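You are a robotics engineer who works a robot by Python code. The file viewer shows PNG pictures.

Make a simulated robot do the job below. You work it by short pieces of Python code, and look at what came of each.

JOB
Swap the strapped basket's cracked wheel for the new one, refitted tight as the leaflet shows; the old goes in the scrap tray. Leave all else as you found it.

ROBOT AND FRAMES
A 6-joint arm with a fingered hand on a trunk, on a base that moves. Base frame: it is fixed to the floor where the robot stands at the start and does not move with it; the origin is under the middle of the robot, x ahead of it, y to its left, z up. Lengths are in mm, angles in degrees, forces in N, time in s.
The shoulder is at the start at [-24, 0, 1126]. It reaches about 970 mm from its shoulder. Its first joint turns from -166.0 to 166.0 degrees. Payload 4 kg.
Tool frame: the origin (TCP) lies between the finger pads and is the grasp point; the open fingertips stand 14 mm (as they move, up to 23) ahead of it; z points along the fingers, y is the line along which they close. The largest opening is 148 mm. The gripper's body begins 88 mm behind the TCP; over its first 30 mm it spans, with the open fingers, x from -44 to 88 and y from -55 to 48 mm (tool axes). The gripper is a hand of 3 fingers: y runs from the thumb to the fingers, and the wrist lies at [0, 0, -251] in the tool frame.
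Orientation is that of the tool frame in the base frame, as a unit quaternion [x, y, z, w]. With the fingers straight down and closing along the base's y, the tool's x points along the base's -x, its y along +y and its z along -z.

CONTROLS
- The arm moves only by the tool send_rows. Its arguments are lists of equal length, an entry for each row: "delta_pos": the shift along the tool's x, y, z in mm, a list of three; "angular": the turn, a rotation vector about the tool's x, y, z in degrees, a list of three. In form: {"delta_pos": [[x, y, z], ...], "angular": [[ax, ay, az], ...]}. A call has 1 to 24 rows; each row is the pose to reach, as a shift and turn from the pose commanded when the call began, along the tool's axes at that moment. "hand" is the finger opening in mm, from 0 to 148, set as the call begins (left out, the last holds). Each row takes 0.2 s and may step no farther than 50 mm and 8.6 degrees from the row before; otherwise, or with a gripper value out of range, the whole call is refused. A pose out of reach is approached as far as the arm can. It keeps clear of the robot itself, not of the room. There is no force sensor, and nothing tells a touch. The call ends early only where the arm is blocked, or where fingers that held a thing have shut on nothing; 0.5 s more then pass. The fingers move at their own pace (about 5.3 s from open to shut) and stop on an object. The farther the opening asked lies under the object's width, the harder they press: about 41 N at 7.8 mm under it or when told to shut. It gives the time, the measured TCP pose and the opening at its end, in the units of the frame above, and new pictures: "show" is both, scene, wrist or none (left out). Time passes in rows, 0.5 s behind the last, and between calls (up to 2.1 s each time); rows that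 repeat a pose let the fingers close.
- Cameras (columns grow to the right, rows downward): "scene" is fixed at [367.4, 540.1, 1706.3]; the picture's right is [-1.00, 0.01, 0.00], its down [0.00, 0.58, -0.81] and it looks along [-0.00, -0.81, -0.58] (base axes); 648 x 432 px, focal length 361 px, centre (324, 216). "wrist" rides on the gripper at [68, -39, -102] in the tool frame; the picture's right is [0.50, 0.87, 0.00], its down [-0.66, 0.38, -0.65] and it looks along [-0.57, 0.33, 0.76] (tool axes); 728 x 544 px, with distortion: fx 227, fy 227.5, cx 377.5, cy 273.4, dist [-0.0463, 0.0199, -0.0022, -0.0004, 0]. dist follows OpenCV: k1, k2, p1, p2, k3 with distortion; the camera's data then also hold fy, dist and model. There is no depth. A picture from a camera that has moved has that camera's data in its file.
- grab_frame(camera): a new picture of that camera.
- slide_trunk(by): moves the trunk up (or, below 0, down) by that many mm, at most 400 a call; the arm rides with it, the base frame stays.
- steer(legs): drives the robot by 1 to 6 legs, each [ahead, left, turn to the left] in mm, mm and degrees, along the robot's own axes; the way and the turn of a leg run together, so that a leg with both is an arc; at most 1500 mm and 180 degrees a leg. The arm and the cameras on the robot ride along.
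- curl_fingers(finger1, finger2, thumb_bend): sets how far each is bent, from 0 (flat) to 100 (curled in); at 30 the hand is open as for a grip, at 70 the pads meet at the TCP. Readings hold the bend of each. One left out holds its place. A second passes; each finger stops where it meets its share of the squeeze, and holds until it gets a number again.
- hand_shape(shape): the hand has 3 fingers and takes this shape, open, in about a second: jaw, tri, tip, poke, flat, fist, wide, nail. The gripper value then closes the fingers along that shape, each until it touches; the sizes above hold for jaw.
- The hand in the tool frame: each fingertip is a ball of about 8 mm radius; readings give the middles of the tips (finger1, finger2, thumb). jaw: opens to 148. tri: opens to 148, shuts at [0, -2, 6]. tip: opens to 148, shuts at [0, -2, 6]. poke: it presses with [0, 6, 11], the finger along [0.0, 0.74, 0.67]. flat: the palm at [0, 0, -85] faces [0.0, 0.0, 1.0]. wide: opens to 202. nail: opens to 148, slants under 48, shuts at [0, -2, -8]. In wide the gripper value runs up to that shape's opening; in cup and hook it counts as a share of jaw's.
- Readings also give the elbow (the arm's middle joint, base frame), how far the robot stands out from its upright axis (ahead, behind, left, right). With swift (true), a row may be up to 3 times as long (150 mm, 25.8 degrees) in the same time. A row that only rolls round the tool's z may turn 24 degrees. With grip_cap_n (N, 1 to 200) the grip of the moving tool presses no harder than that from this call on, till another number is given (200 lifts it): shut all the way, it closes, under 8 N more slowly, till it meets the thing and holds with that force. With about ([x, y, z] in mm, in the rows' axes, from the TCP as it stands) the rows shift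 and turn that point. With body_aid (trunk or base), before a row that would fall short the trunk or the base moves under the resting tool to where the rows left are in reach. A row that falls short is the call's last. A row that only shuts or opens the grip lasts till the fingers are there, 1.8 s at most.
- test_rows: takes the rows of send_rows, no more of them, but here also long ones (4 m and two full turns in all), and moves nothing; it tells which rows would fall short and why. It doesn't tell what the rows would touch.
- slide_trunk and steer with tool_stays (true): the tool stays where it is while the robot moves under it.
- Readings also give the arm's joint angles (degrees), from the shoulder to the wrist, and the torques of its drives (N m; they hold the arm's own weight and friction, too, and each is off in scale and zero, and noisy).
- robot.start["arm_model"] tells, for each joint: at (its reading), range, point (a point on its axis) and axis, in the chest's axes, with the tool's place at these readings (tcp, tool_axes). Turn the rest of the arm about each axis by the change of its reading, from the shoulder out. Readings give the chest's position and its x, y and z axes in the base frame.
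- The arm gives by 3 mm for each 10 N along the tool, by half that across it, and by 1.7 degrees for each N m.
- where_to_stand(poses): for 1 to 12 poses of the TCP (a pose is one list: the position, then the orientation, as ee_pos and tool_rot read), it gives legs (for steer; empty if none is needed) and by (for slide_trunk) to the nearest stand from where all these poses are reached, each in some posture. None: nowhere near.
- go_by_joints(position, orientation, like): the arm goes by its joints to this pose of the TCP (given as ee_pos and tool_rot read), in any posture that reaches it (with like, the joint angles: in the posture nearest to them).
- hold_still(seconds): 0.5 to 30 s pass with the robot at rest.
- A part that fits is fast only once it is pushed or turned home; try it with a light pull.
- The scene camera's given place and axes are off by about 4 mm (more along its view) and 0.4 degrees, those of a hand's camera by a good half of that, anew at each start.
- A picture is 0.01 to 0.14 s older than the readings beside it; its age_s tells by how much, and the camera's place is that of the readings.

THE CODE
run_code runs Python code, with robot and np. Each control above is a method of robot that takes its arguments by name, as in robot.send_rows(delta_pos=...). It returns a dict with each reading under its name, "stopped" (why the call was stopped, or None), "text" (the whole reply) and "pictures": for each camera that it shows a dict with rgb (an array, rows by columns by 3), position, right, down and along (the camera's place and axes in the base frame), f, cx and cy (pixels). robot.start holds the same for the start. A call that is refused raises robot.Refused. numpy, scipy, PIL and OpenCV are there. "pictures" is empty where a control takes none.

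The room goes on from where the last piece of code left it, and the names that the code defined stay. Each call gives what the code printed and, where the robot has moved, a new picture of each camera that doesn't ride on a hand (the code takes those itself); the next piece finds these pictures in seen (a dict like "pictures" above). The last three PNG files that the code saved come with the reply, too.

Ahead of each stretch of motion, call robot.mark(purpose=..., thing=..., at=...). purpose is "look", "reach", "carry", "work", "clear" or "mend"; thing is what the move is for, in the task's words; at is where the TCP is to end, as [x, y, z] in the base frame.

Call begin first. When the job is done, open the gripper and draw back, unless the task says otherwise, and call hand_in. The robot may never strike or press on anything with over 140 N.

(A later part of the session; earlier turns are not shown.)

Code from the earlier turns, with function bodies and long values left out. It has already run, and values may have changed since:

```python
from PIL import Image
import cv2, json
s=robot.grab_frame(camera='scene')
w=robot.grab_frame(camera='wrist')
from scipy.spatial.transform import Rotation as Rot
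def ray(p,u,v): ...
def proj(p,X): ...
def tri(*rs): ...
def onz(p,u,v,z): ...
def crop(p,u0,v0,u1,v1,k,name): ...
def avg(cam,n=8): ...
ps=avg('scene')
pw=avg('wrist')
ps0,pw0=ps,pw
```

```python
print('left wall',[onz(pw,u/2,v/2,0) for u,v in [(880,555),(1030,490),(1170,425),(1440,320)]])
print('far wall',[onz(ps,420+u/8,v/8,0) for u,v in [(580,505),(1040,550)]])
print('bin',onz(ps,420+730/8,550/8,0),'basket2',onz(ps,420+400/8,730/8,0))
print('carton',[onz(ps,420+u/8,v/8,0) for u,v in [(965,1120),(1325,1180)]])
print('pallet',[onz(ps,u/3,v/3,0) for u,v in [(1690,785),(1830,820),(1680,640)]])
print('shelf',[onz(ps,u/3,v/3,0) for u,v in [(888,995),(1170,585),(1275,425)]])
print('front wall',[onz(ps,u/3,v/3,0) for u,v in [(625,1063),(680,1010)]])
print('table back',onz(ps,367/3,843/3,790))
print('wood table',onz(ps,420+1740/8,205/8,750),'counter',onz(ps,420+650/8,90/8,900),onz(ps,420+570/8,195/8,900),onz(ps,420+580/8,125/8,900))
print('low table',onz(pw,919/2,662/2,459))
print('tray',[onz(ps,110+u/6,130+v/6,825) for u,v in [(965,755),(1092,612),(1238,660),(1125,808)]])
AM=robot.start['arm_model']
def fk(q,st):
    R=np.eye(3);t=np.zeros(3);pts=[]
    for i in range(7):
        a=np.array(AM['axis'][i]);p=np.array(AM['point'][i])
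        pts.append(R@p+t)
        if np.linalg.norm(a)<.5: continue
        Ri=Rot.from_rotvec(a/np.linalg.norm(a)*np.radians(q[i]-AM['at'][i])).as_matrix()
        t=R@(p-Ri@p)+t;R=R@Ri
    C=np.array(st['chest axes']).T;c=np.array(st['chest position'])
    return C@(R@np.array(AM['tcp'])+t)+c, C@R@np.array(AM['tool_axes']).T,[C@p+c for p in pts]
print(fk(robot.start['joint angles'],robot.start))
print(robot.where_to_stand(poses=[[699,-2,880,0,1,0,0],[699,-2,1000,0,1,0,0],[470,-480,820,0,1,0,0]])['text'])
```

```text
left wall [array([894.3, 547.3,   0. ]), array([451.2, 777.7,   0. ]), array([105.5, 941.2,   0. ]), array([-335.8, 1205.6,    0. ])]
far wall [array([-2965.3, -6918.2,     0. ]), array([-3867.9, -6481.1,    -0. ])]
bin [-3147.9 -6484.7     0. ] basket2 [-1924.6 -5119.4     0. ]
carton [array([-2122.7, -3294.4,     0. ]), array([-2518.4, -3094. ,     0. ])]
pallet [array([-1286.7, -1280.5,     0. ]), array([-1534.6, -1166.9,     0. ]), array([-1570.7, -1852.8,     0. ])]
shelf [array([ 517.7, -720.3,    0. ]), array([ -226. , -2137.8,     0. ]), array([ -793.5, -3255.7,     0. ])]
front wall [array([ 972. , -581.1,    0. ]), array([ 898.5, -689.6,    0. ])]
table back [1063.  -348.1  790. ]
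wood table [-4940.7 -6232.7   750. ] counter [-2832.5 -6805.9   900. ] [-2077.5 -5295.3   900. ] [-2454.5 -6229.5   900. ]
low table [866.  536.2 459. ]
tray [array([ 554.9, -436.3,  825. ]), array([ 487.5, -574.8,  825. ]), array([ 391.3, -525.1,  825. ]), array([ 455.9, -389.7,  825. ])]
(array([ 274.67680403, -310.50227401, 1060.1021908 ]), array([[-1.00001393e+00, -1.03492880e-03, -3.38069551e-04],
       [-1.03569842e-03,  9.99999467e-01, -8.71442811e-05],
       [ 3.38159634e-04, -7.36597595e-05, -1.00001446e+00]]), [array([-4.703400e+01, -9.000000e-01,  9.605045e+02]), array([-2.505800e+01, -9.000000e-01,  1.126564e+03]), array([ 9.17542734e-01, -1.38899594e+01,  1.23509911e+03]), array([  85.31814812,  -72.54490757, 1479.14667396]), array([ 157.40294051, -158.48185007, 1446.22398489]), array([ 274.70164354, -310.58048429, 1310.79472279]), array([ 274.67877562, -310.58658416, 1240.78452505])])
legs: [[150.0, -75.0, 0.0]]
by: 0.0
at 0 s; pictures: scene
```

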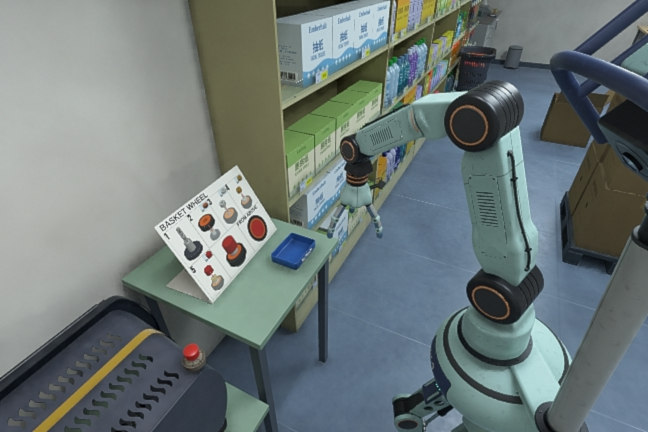

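```python
from scipy.spatial.transform import Slerp
class S: pass
G=S(); G.p=np.array(robot.start['ee_pos'],float); G.R=Rot.from_quat(robot.start['tool_rot']); G.st=robot.start
def info(r):
    print({k:r.get(k) for k in ('stopped','time_s','ee_pos','tool_rot','grip_width','fingertips','joint angles','joint torques','robot x, y, heading')})
def sync(r):
    G.p=np.array(r['ee_pos'],float);G.R=Rot.from_quat(r['tool_rot']);G.st=r
def rel(poses):
    return dict(delta_pos=[G.R.inv().apply(np.array(p,float)-G.p).round(3).tolist() for p,R in poses],
                angular=[np.degrees((G.R.inv()*R).as_rotvec()).round(3).tolist() for p,R in poses])
def send(poses,**kw):
    show=kw.pop('show',None)
    for i in range(0,len(poses),24):
        ch=poses[i:i+24];k=dict(kw)
        if show and i+24>=len(poses):k['show']=show
        r=robot.send_rows(**rel(ch),**k)
        G.st=r
        if r['stopped']:
            print('STOPPED',r['text']);sync(r);return r
        G.p=np.array(ch[-1][0],float);G.R=ch[-1][1]
    return r
def path(wps,v=40,w=7.5,sm=0.12,start=None):
    P=[G.p if start is None else np.array(start[0],float)]+[np.array(p,float) for p,R in wps];Rs=[G.R if start is None else start[1]]+[R for p,R in wps]
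    d=[max(np.linalg.norm(P[i+1]-P[i])/v,np.degrees((Rs[i].inv()*Rs[i+1]).magnitude())/w,1e-3) for i in range(len(wps))]
    T=np.r_[0,np.cumsum(d)];n=int(np.ceil(T[-1]+1.0))
    wt=np.ones(n);
    if n>2: wt[0]=wt[-1]=.5
    t=np.cumsum(wt)/wt.sum()*T[-1];t[-1]=T[-1]
    sl=Slerp(T,Rot.concatenate(Rs));P=np.array(P)
    return [(np.array([np.interp(x,T,P[:,k]) for k in range(3)]),sl(min(x,T[-1]))) for x in t]
def move(wps,v=40,w=7.5,**kw): return send(path(wps,v,w),**kw)
def test(wps): print(robot.test_rows(**rel(wps))['text'])
R0=Rot.from_quat([0,1,0,0])
def down(yaw): return Rot.from_euler('z',yaw,degrees=True)*R0   # camera looks toward azimuth yaw+30
def lookR(az,pitch):
    # tool z toward azimuth az, elevation pitch, camera on top
    ax=np.array([np.sin(np.radians(az)),-np.cos(np.radians(az)),0])
    return Rot.from_rotvec(ax*np.radians(90+pitch))*down(az+150)
Rl=lookR(-160,-5);print(Rl.as_matrix().round(2))
pl=np.array([130,-450,1380])+251*Rl.apply([0,0,1])
test(path([(pl,Rl)]))
```

```text
[[-0.24 -0.26 -0.94]
 [ 0.44  0.83 -0.34]
 [ 0.86 -0.5  -0.09]]
every row is in reach
fingertips at the last pose, as now bent (base frame): [[-138.0, -472.0, 1399.0], [-103.0, -535.0, 1276.0], [-89.0, -605.0, 1399.0]]
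at 0 s; pictures: scene
```

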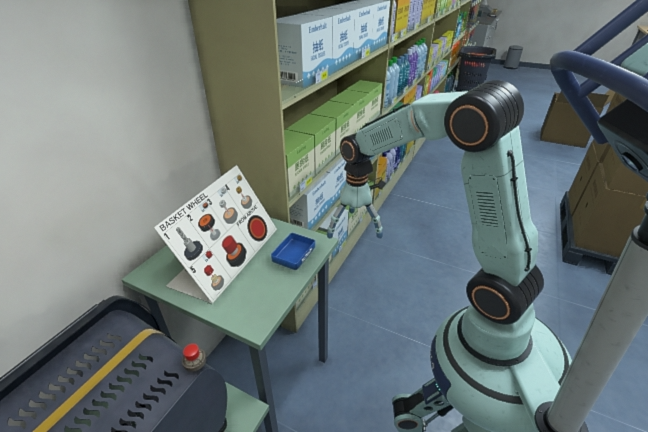

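```python
robot.mark(purpose='look',thing='new wheel',at=pl.round().tolist())
r=move([(pl,Rl)]);info(r)
pw=avg('wrist');pw1=pw
crop(pw,0,0,728,544,2,'w.png')
crop(pw,0,0,380,260,5,'a.png')
crop(pw,348,0,728,260,5,'b.png')
```

```text
{'stopped': None, 'time_s': 3.5, 'ee_pos': [-104.9, -536.0, 1357.7], 'tool_rot': [0.064, 0.736, -0.286, -0.611], 'grip_width': 148.0, 'fingertips': [[71.8, 41.4, 5.7], [-70.6, 41.3, 6.5], [0.0, -81.9, 6.4]], 'joint angles': [75.1, 14.1, 0.0, 95.7, -80.2, 80.7, -129.0], 'joint torques': [1.67, -15.1, 0.14, -6.82, -0.96, 0.22, 0.02], 'robot x, y, heading': [0.6, -0.7, -0.0]}
at 4 s; pictures: scene, w.png, a.png, b.png
```

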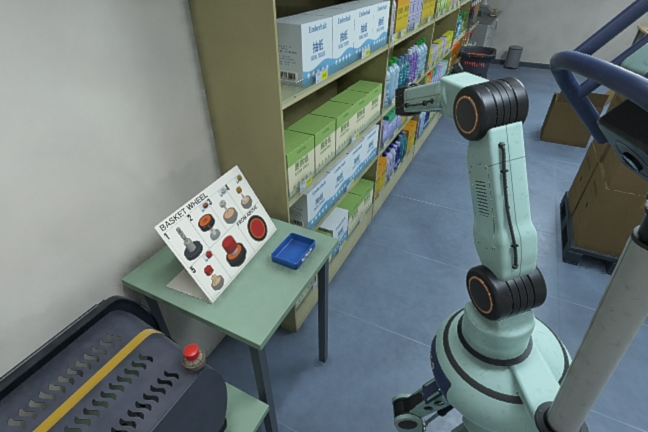

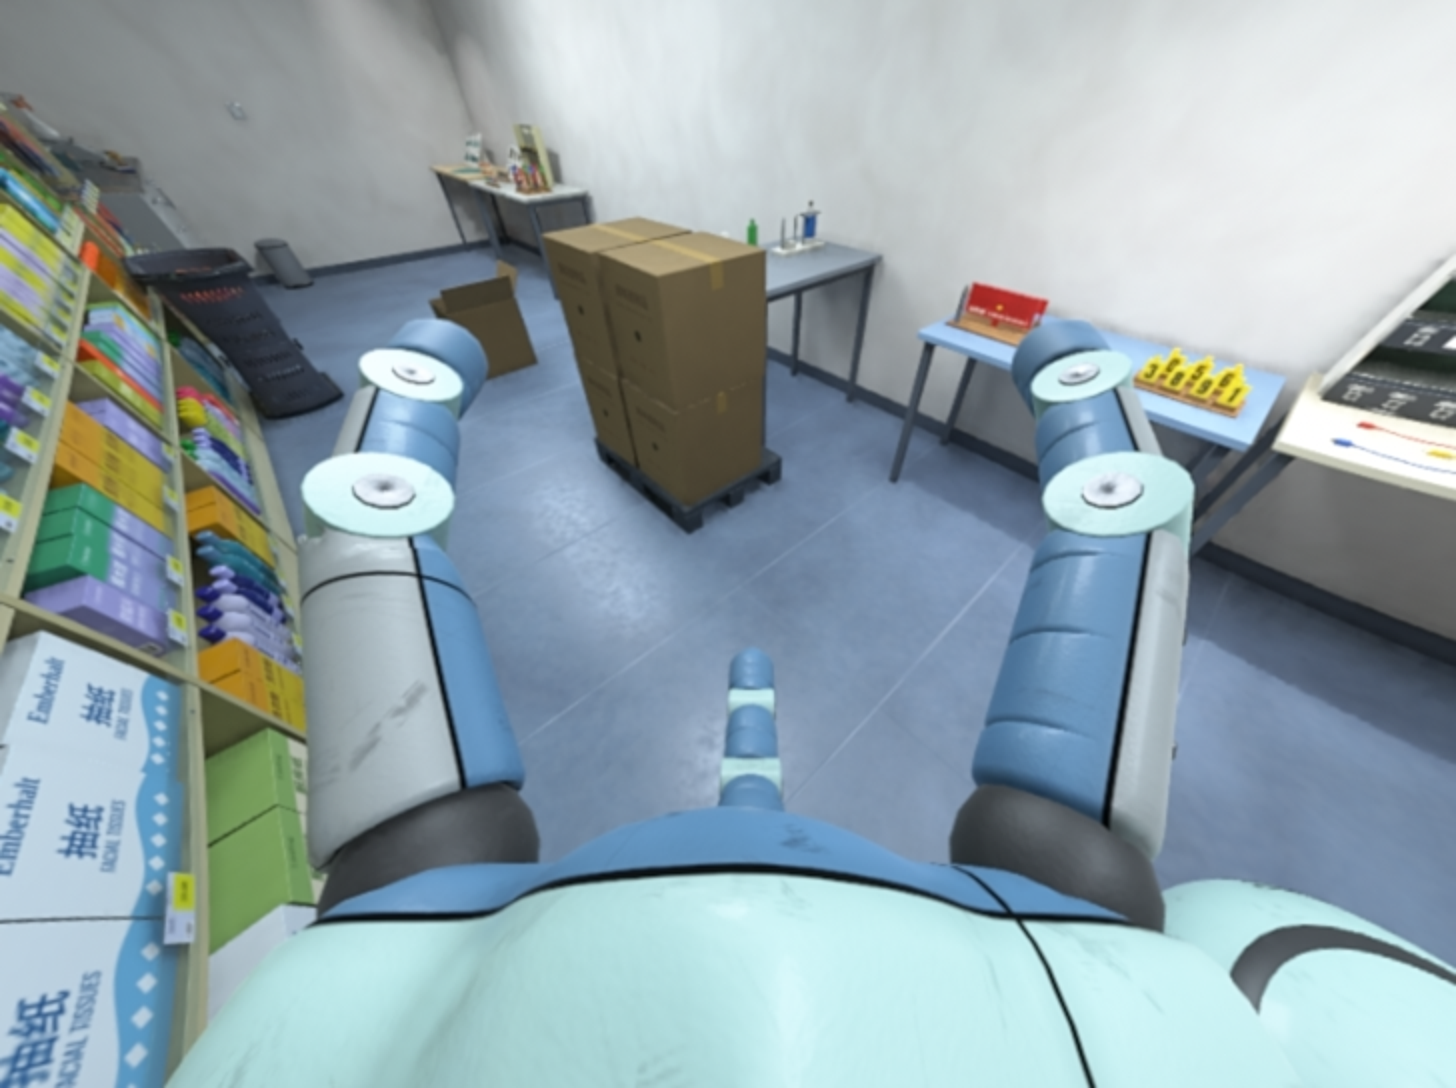

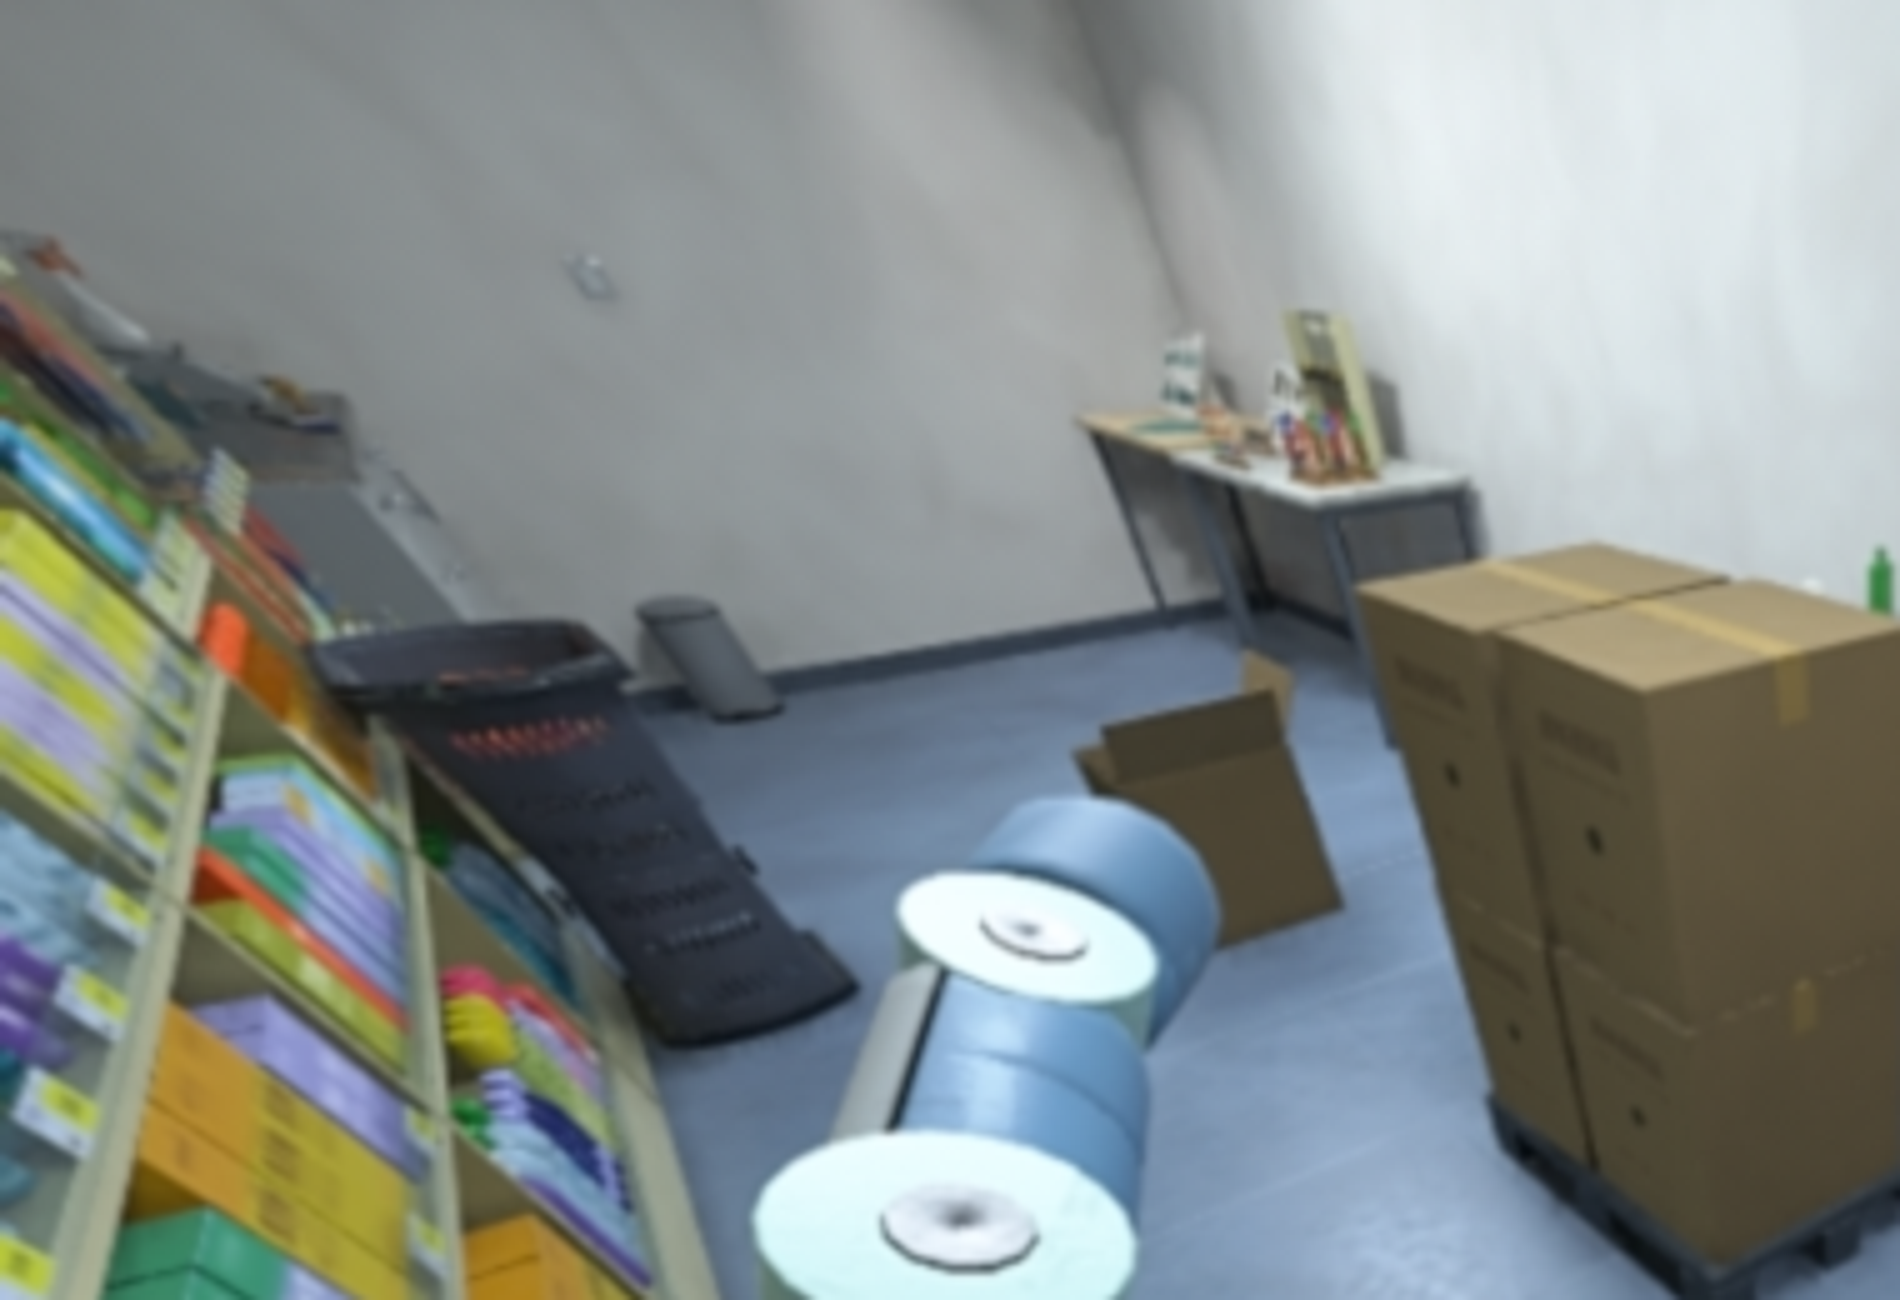

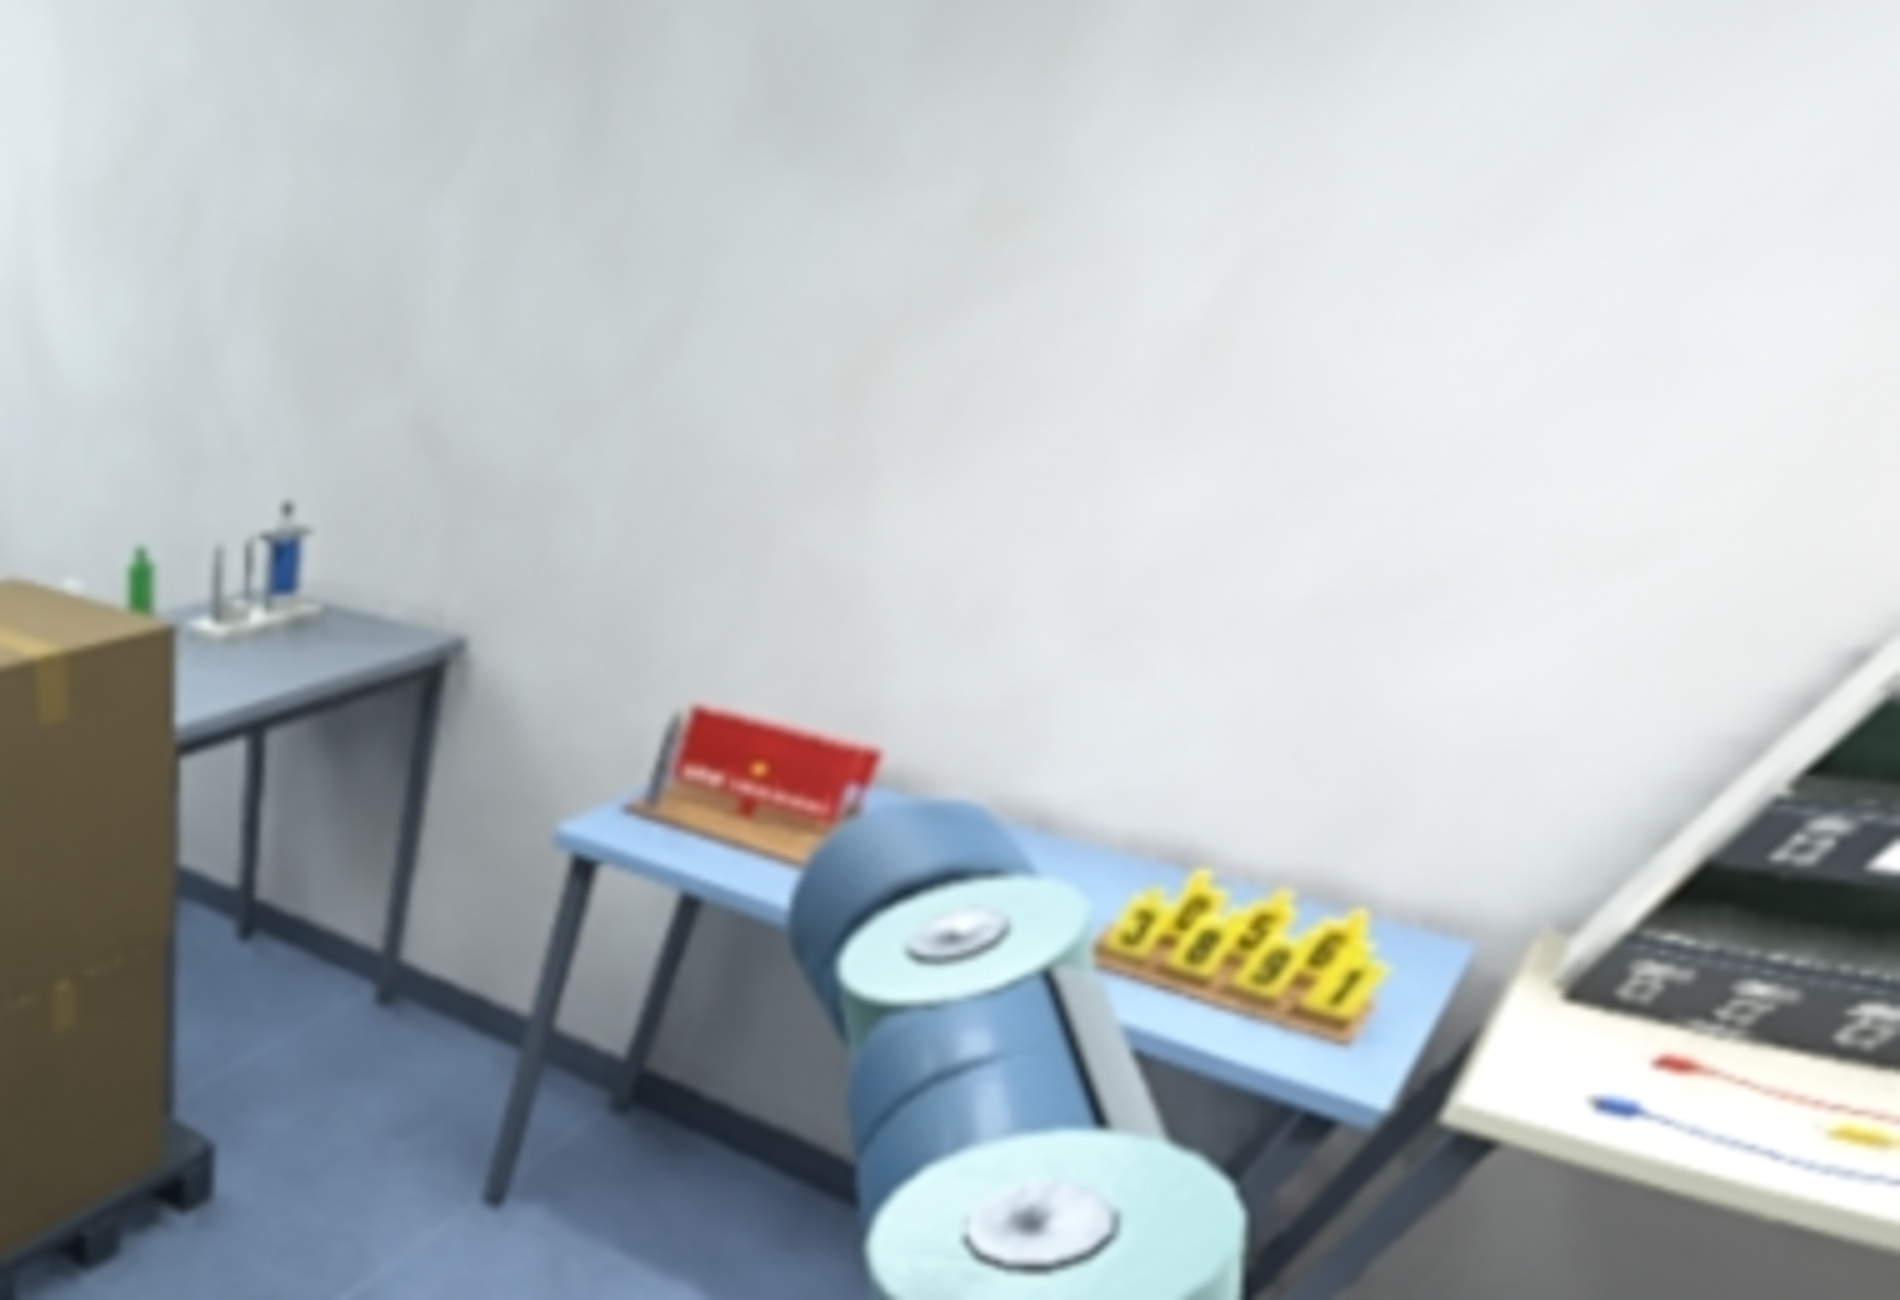

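```python
print(G.st['stands out'])
ps=avg('scene',16)
crop(ps,455,0,515,45,24,'a.png')
crop(ps,260,0,480,260,6,'b.png')
pa=np.array([560,-20,1200.]);Ra=Rot.from_euler('y',-20,degrees=True)*down(-30)
test(path([([380,-340,1200],down(-10)),(pa,Ra)],v=48,w=8))
```

```text
[260.0, 277.0, 335.0, 619.0]
every row is in reach
fingertips at the last pose, as now bent (base frame): [[524.0, 51.0, 1181.0], [640.0, -20.0, 1223.0], [524.0, -91.0, 1181.0]]
at 4 s; pictures: scene, a.png, b.png
```

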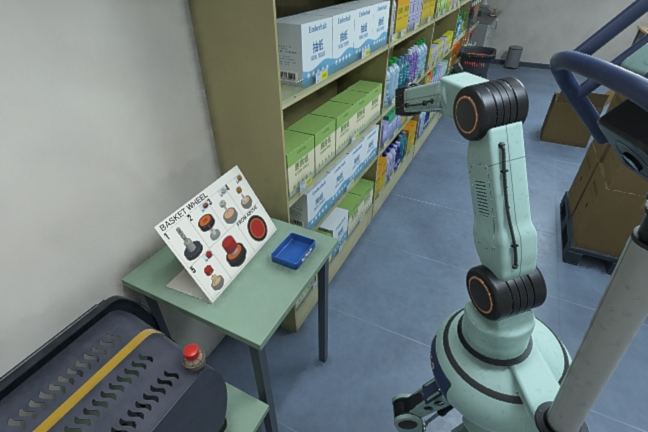

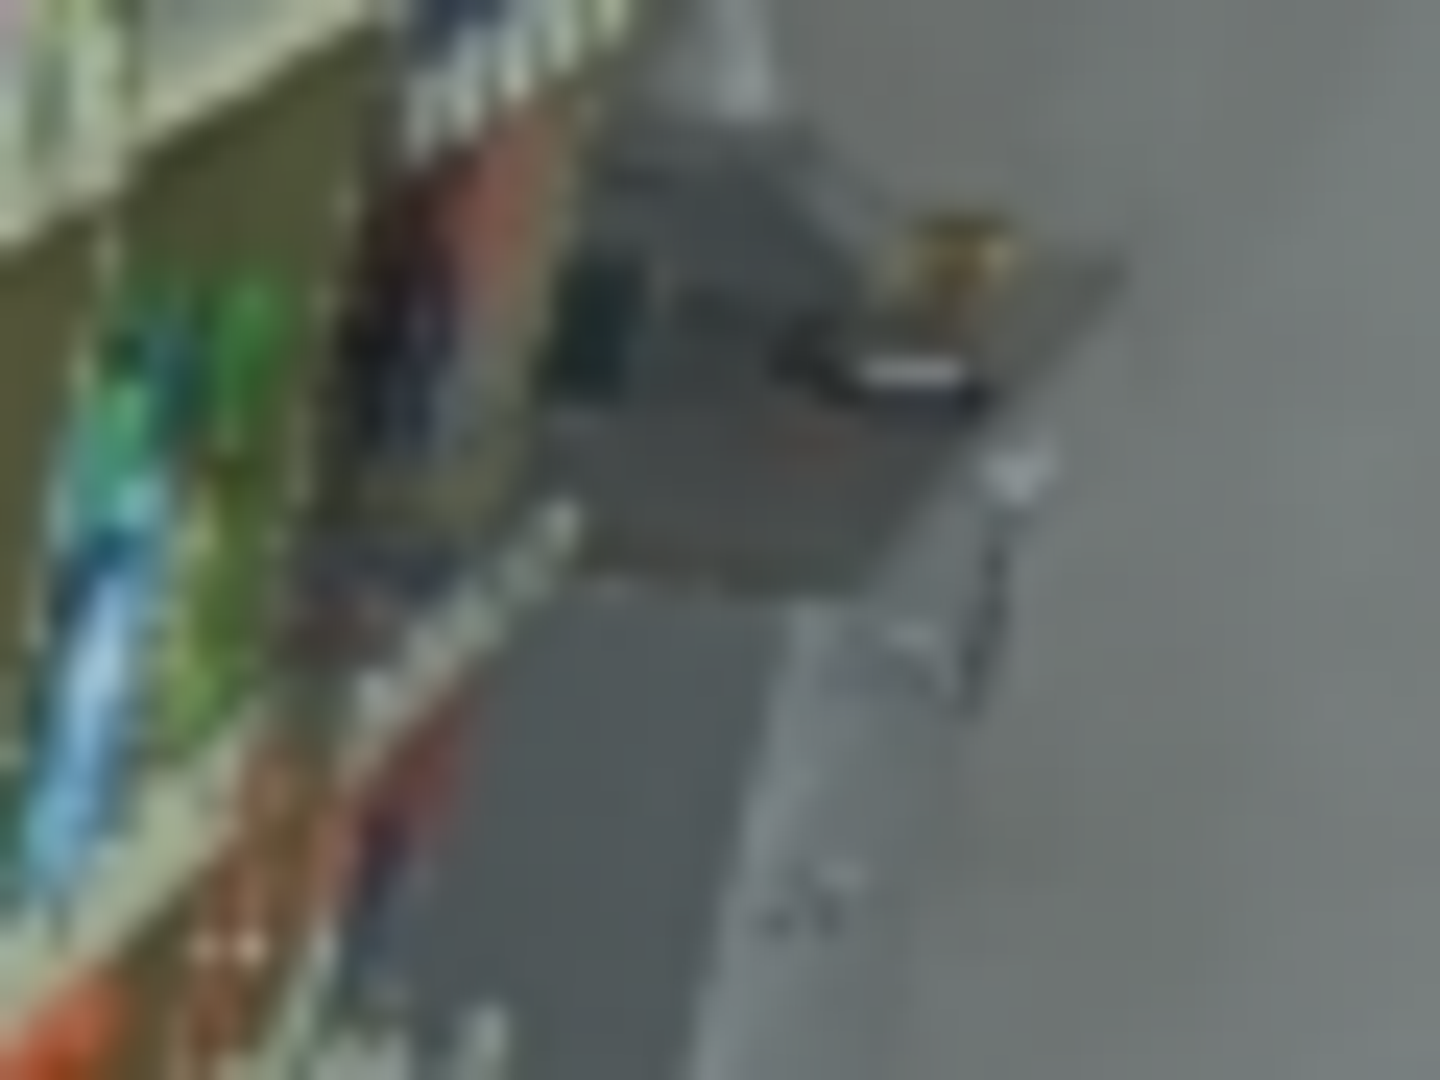

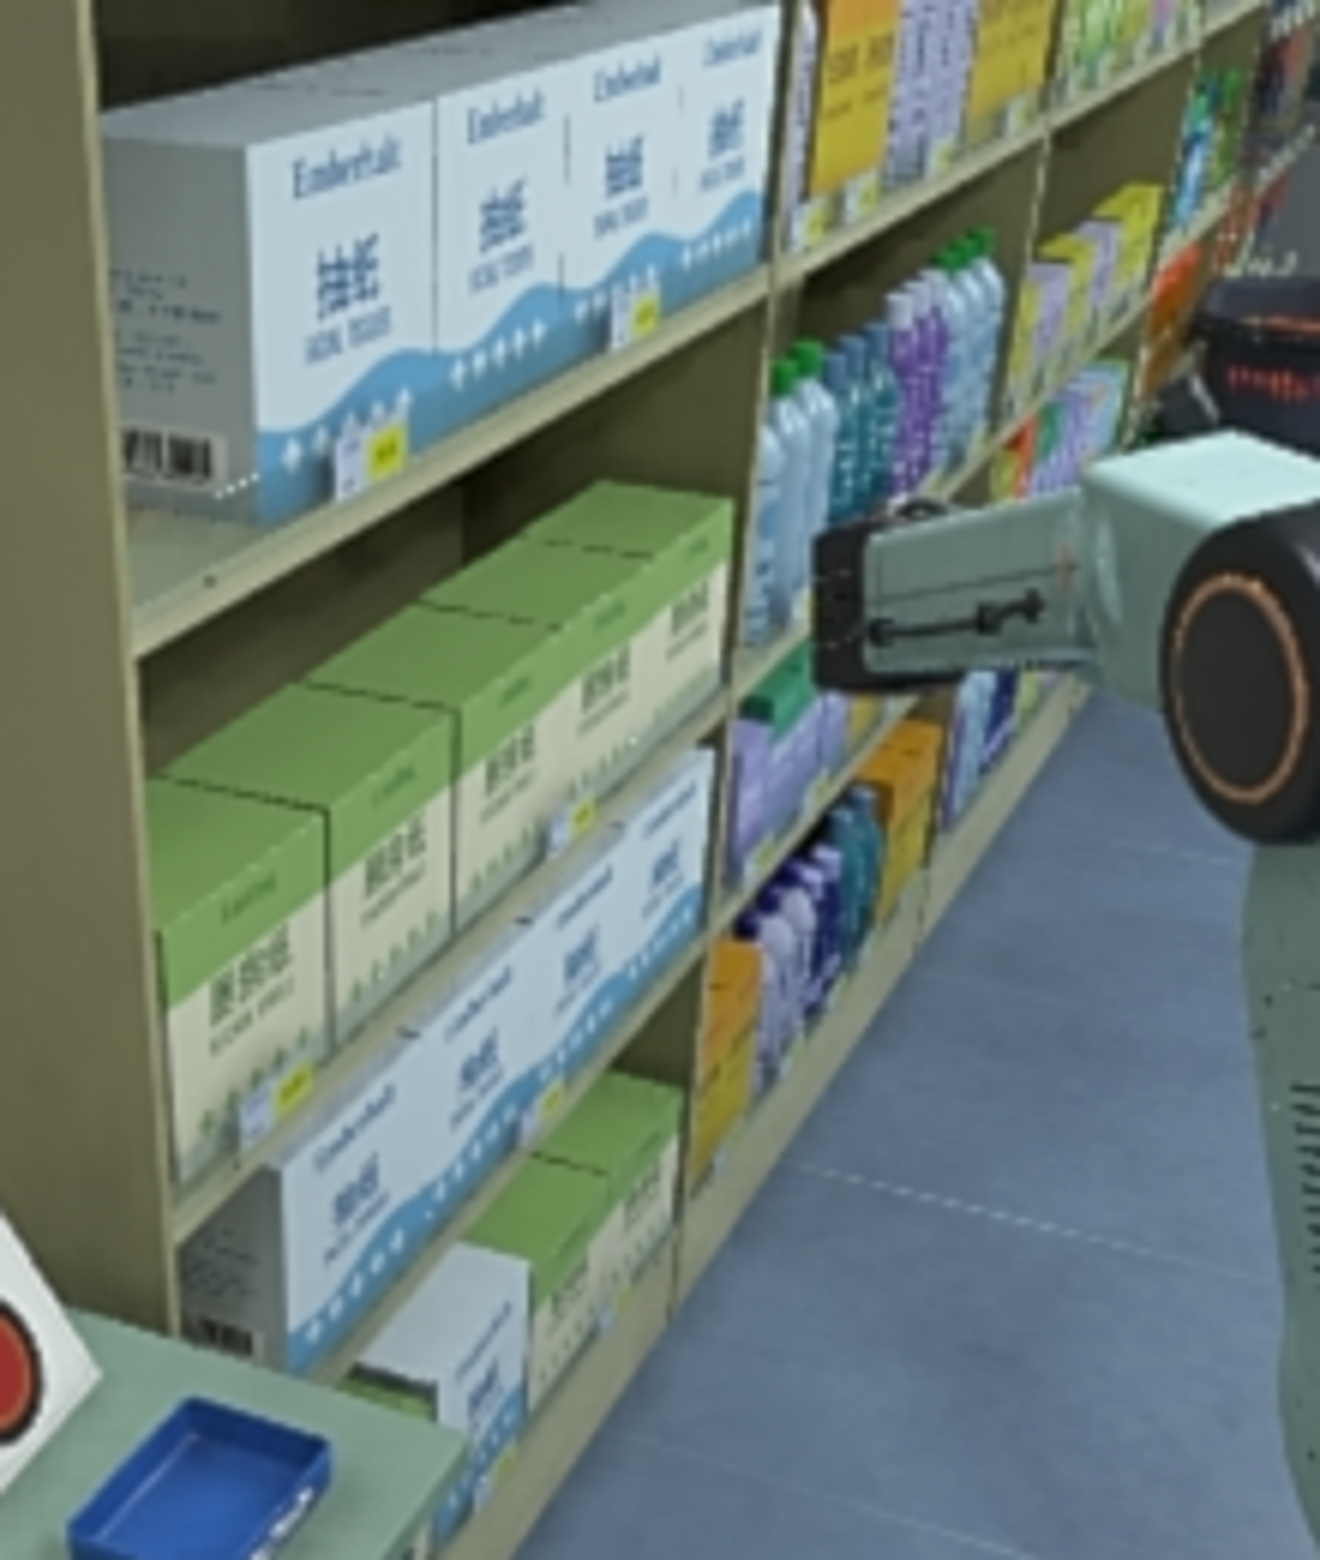

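```python
robot.mark(purpose='reach',thing='cracked wheel (its cap)',at=pa.tolist())
r=move([([400,-330,1180],Rot.from_euler('y',-10,degrees=True)*down(-40))]);info(r)
pw2=avg('wrist');crop(pw2,0,0,728,544,2,'a.png')
r=move([(pa,Ra)]);info(r)
pw3=avg('wrist');crop(pw3,0,0,728,544,2,'b.png')
```

```text
{'stopped': None, 'time_s': 7.2, 'ee_pos': [400.3, -328.5, 1180.3], 'tool_rot': [0.342, 0.936, 0.033, 0.081], 'grip_width': 148.0, 'fingertips': [[71.8, 41.4, 5.7], [-70.6, 41.3, 6.5], [0.0, -81.9, 6.4]], 'joint angles': [44.3, 13.6, 0.0, 84.0, 13.1, 70.3, -97.2], 'joint torques': [1.36, -16.32, 0.1, -7.09, 0.21, -0.27, 0.02], 'robot x, y, heading': [0.6, -0.7, -0.0]}
{'stopped': None, 'time_s': 9.7, 'ee_pos': [561.0, -18.8, 1200.9], 'tool_rot': [0.257, 0.951, 0.044, 0.168], 'grip_width': 148.0, 'fingertips': [[71.8, 41.4, 5.7], [-70.6, 41.3, 6.5], [0.0, -81.9, 6.4]], 'joint angles': [2.4, 10.7, 0.0, 83.6, 1.2, 58.1, -62.5], 'joint torques': [-0.22, -16.55, 0.21, -7.46, 0.09, -0.45, 0.02], 'robot x, y, heading': [0.6, -0.7, -0.0]}
at 10 s; pictures: scene, a.png, b.png
```

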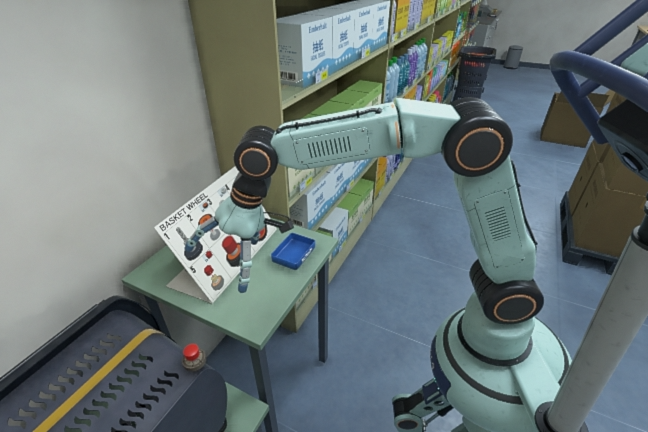

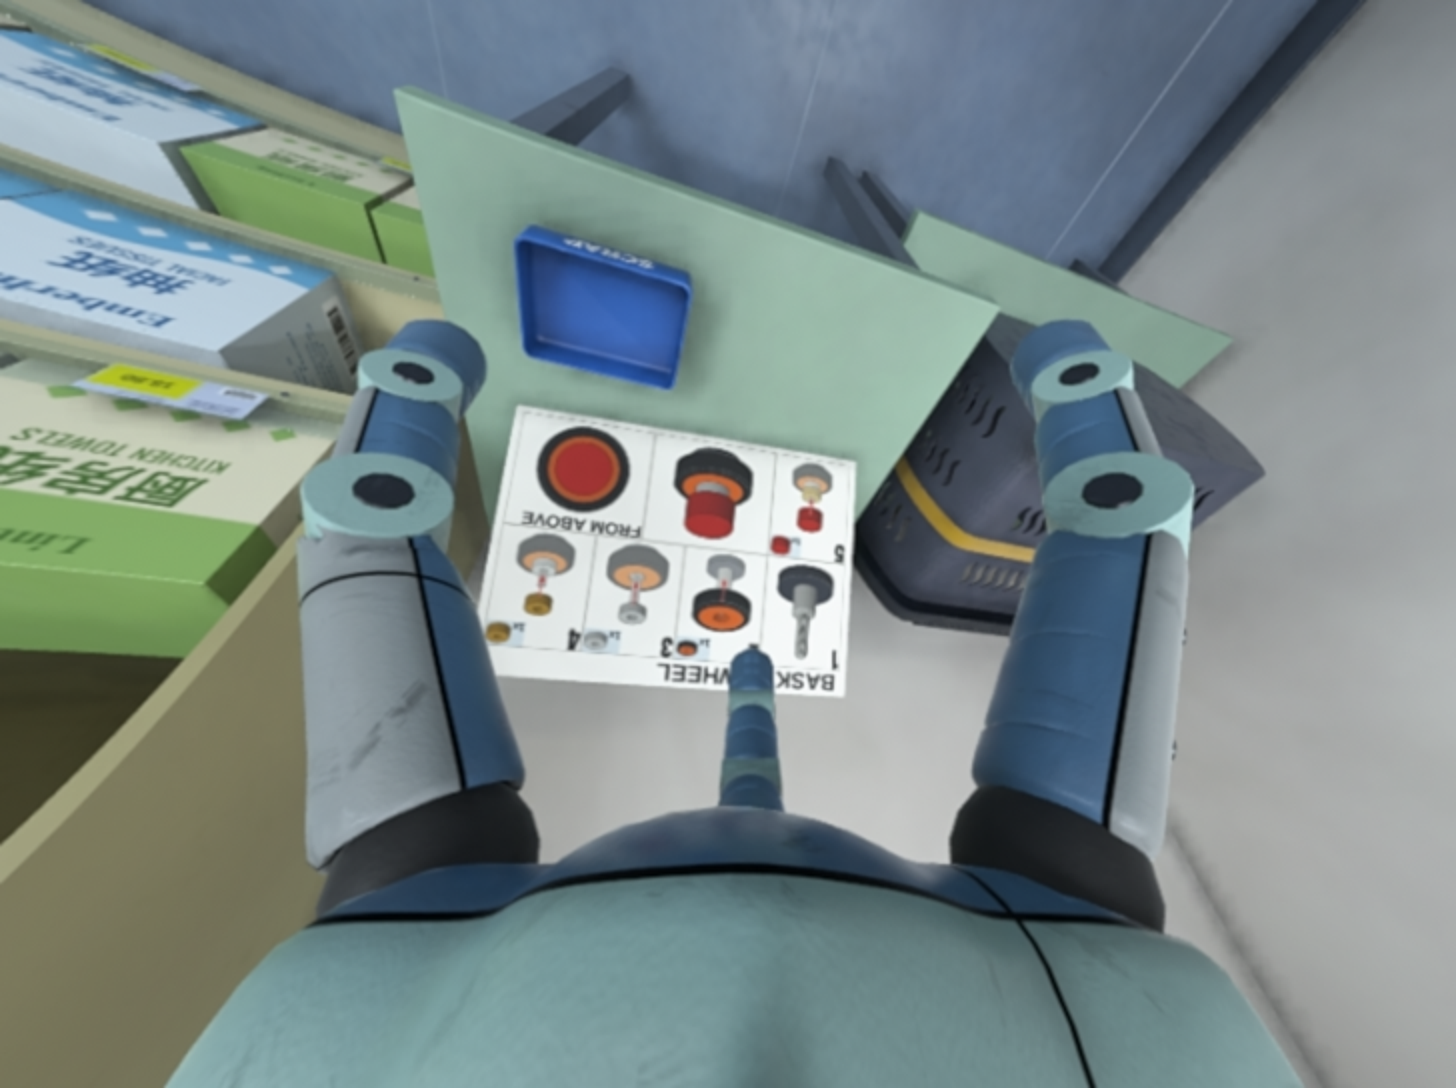

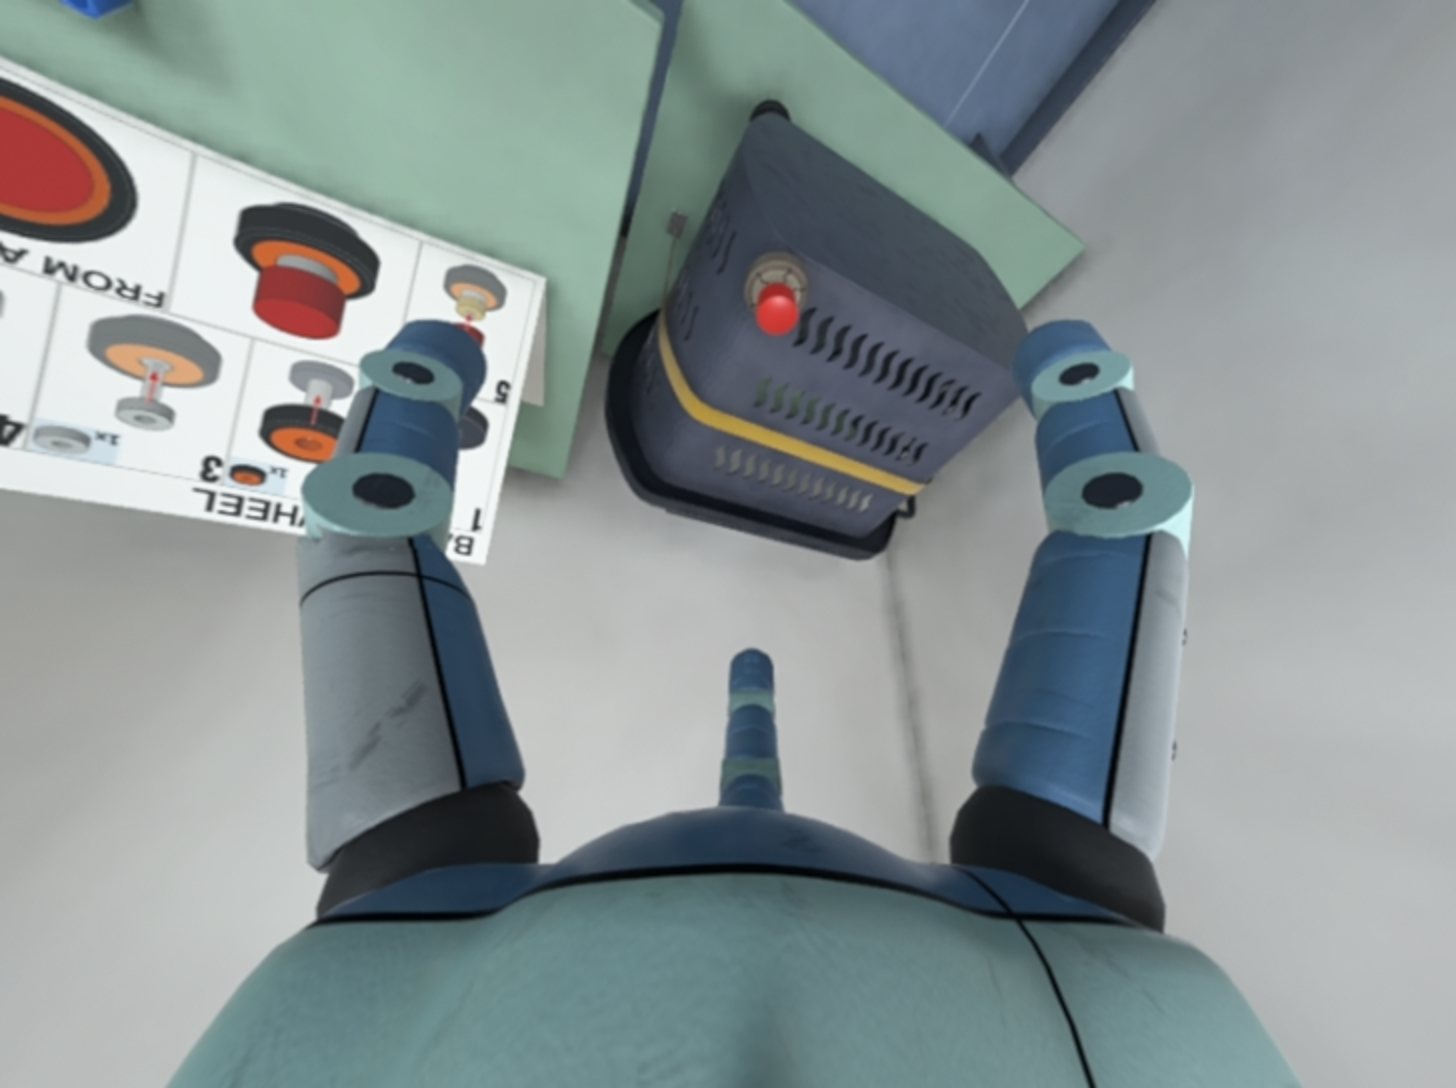

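```python
a=np.radians(-27);EX=np.array([np.cos(a),np.sin(a),0]);EY=np.array([-np.sin(a),np.cos(a),0])
def room(p): p=np.array(p,float);return np.array([p@EX,p@EY,p[2]]).round()
def base(X,Y,z): return X*EX+Y*EY+np.array([0,0,z])
for n,t in dict(TL=tri(ray(ps0,463/3,681/3),ray(pw2,845/2,696/2),ray(pw3,485/2,564/2)),
  cap=tri(ray(ps0,190.6,349.7),ray(pw0,398.2,380.3),ray(pw3,387.7,156.8)),
  corner=tri(ray(ps0,260.3,344.8),ray(pw0,400.2,306.7),ray(pw2,499,157),ray(pw3,330.5,12)),
  back=tri(ray(ps0,122,280),ray(pw3,283,238))).items(): print(n,t,room(t[0]))
print(room(onz(ps0,710/3,495/3,1050)))
Image.fromarray(pw2['rgb'][195:355,230:440][::-1,::-1]).resize((1680,1280),Image.BICUBIC).save('a.png')
Image.fromarray(pw3['rgb'][20:290,0:290][::-1,::-1]).resize((1450,1350),Image.BICUBIC).save('b.png')
crop(pw3,300,40,560,290,6,'c.png')
```

```text
TL (array([ 856.2, -294.6, 1065.6]), [0.9, 0.8, 0.2]) [ 897.  126. 1066.]
cap (array([699. ,  -1.5, 900. ]), [2.1, 0.9, 1.3]) [623. 316. 900.]
corner (array([549. , -86.7, 796.9]), [1.4, 2.7, 5.9, 2.8]) [529. 172. 797.]
back (array([1056.8, -340.4,  799.9]), [2.1, 2.1]) [1096.  176.  800.]
[ 944. -314. 1050.]
at 10 s; pictures: a.png, b.png, c.png
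```

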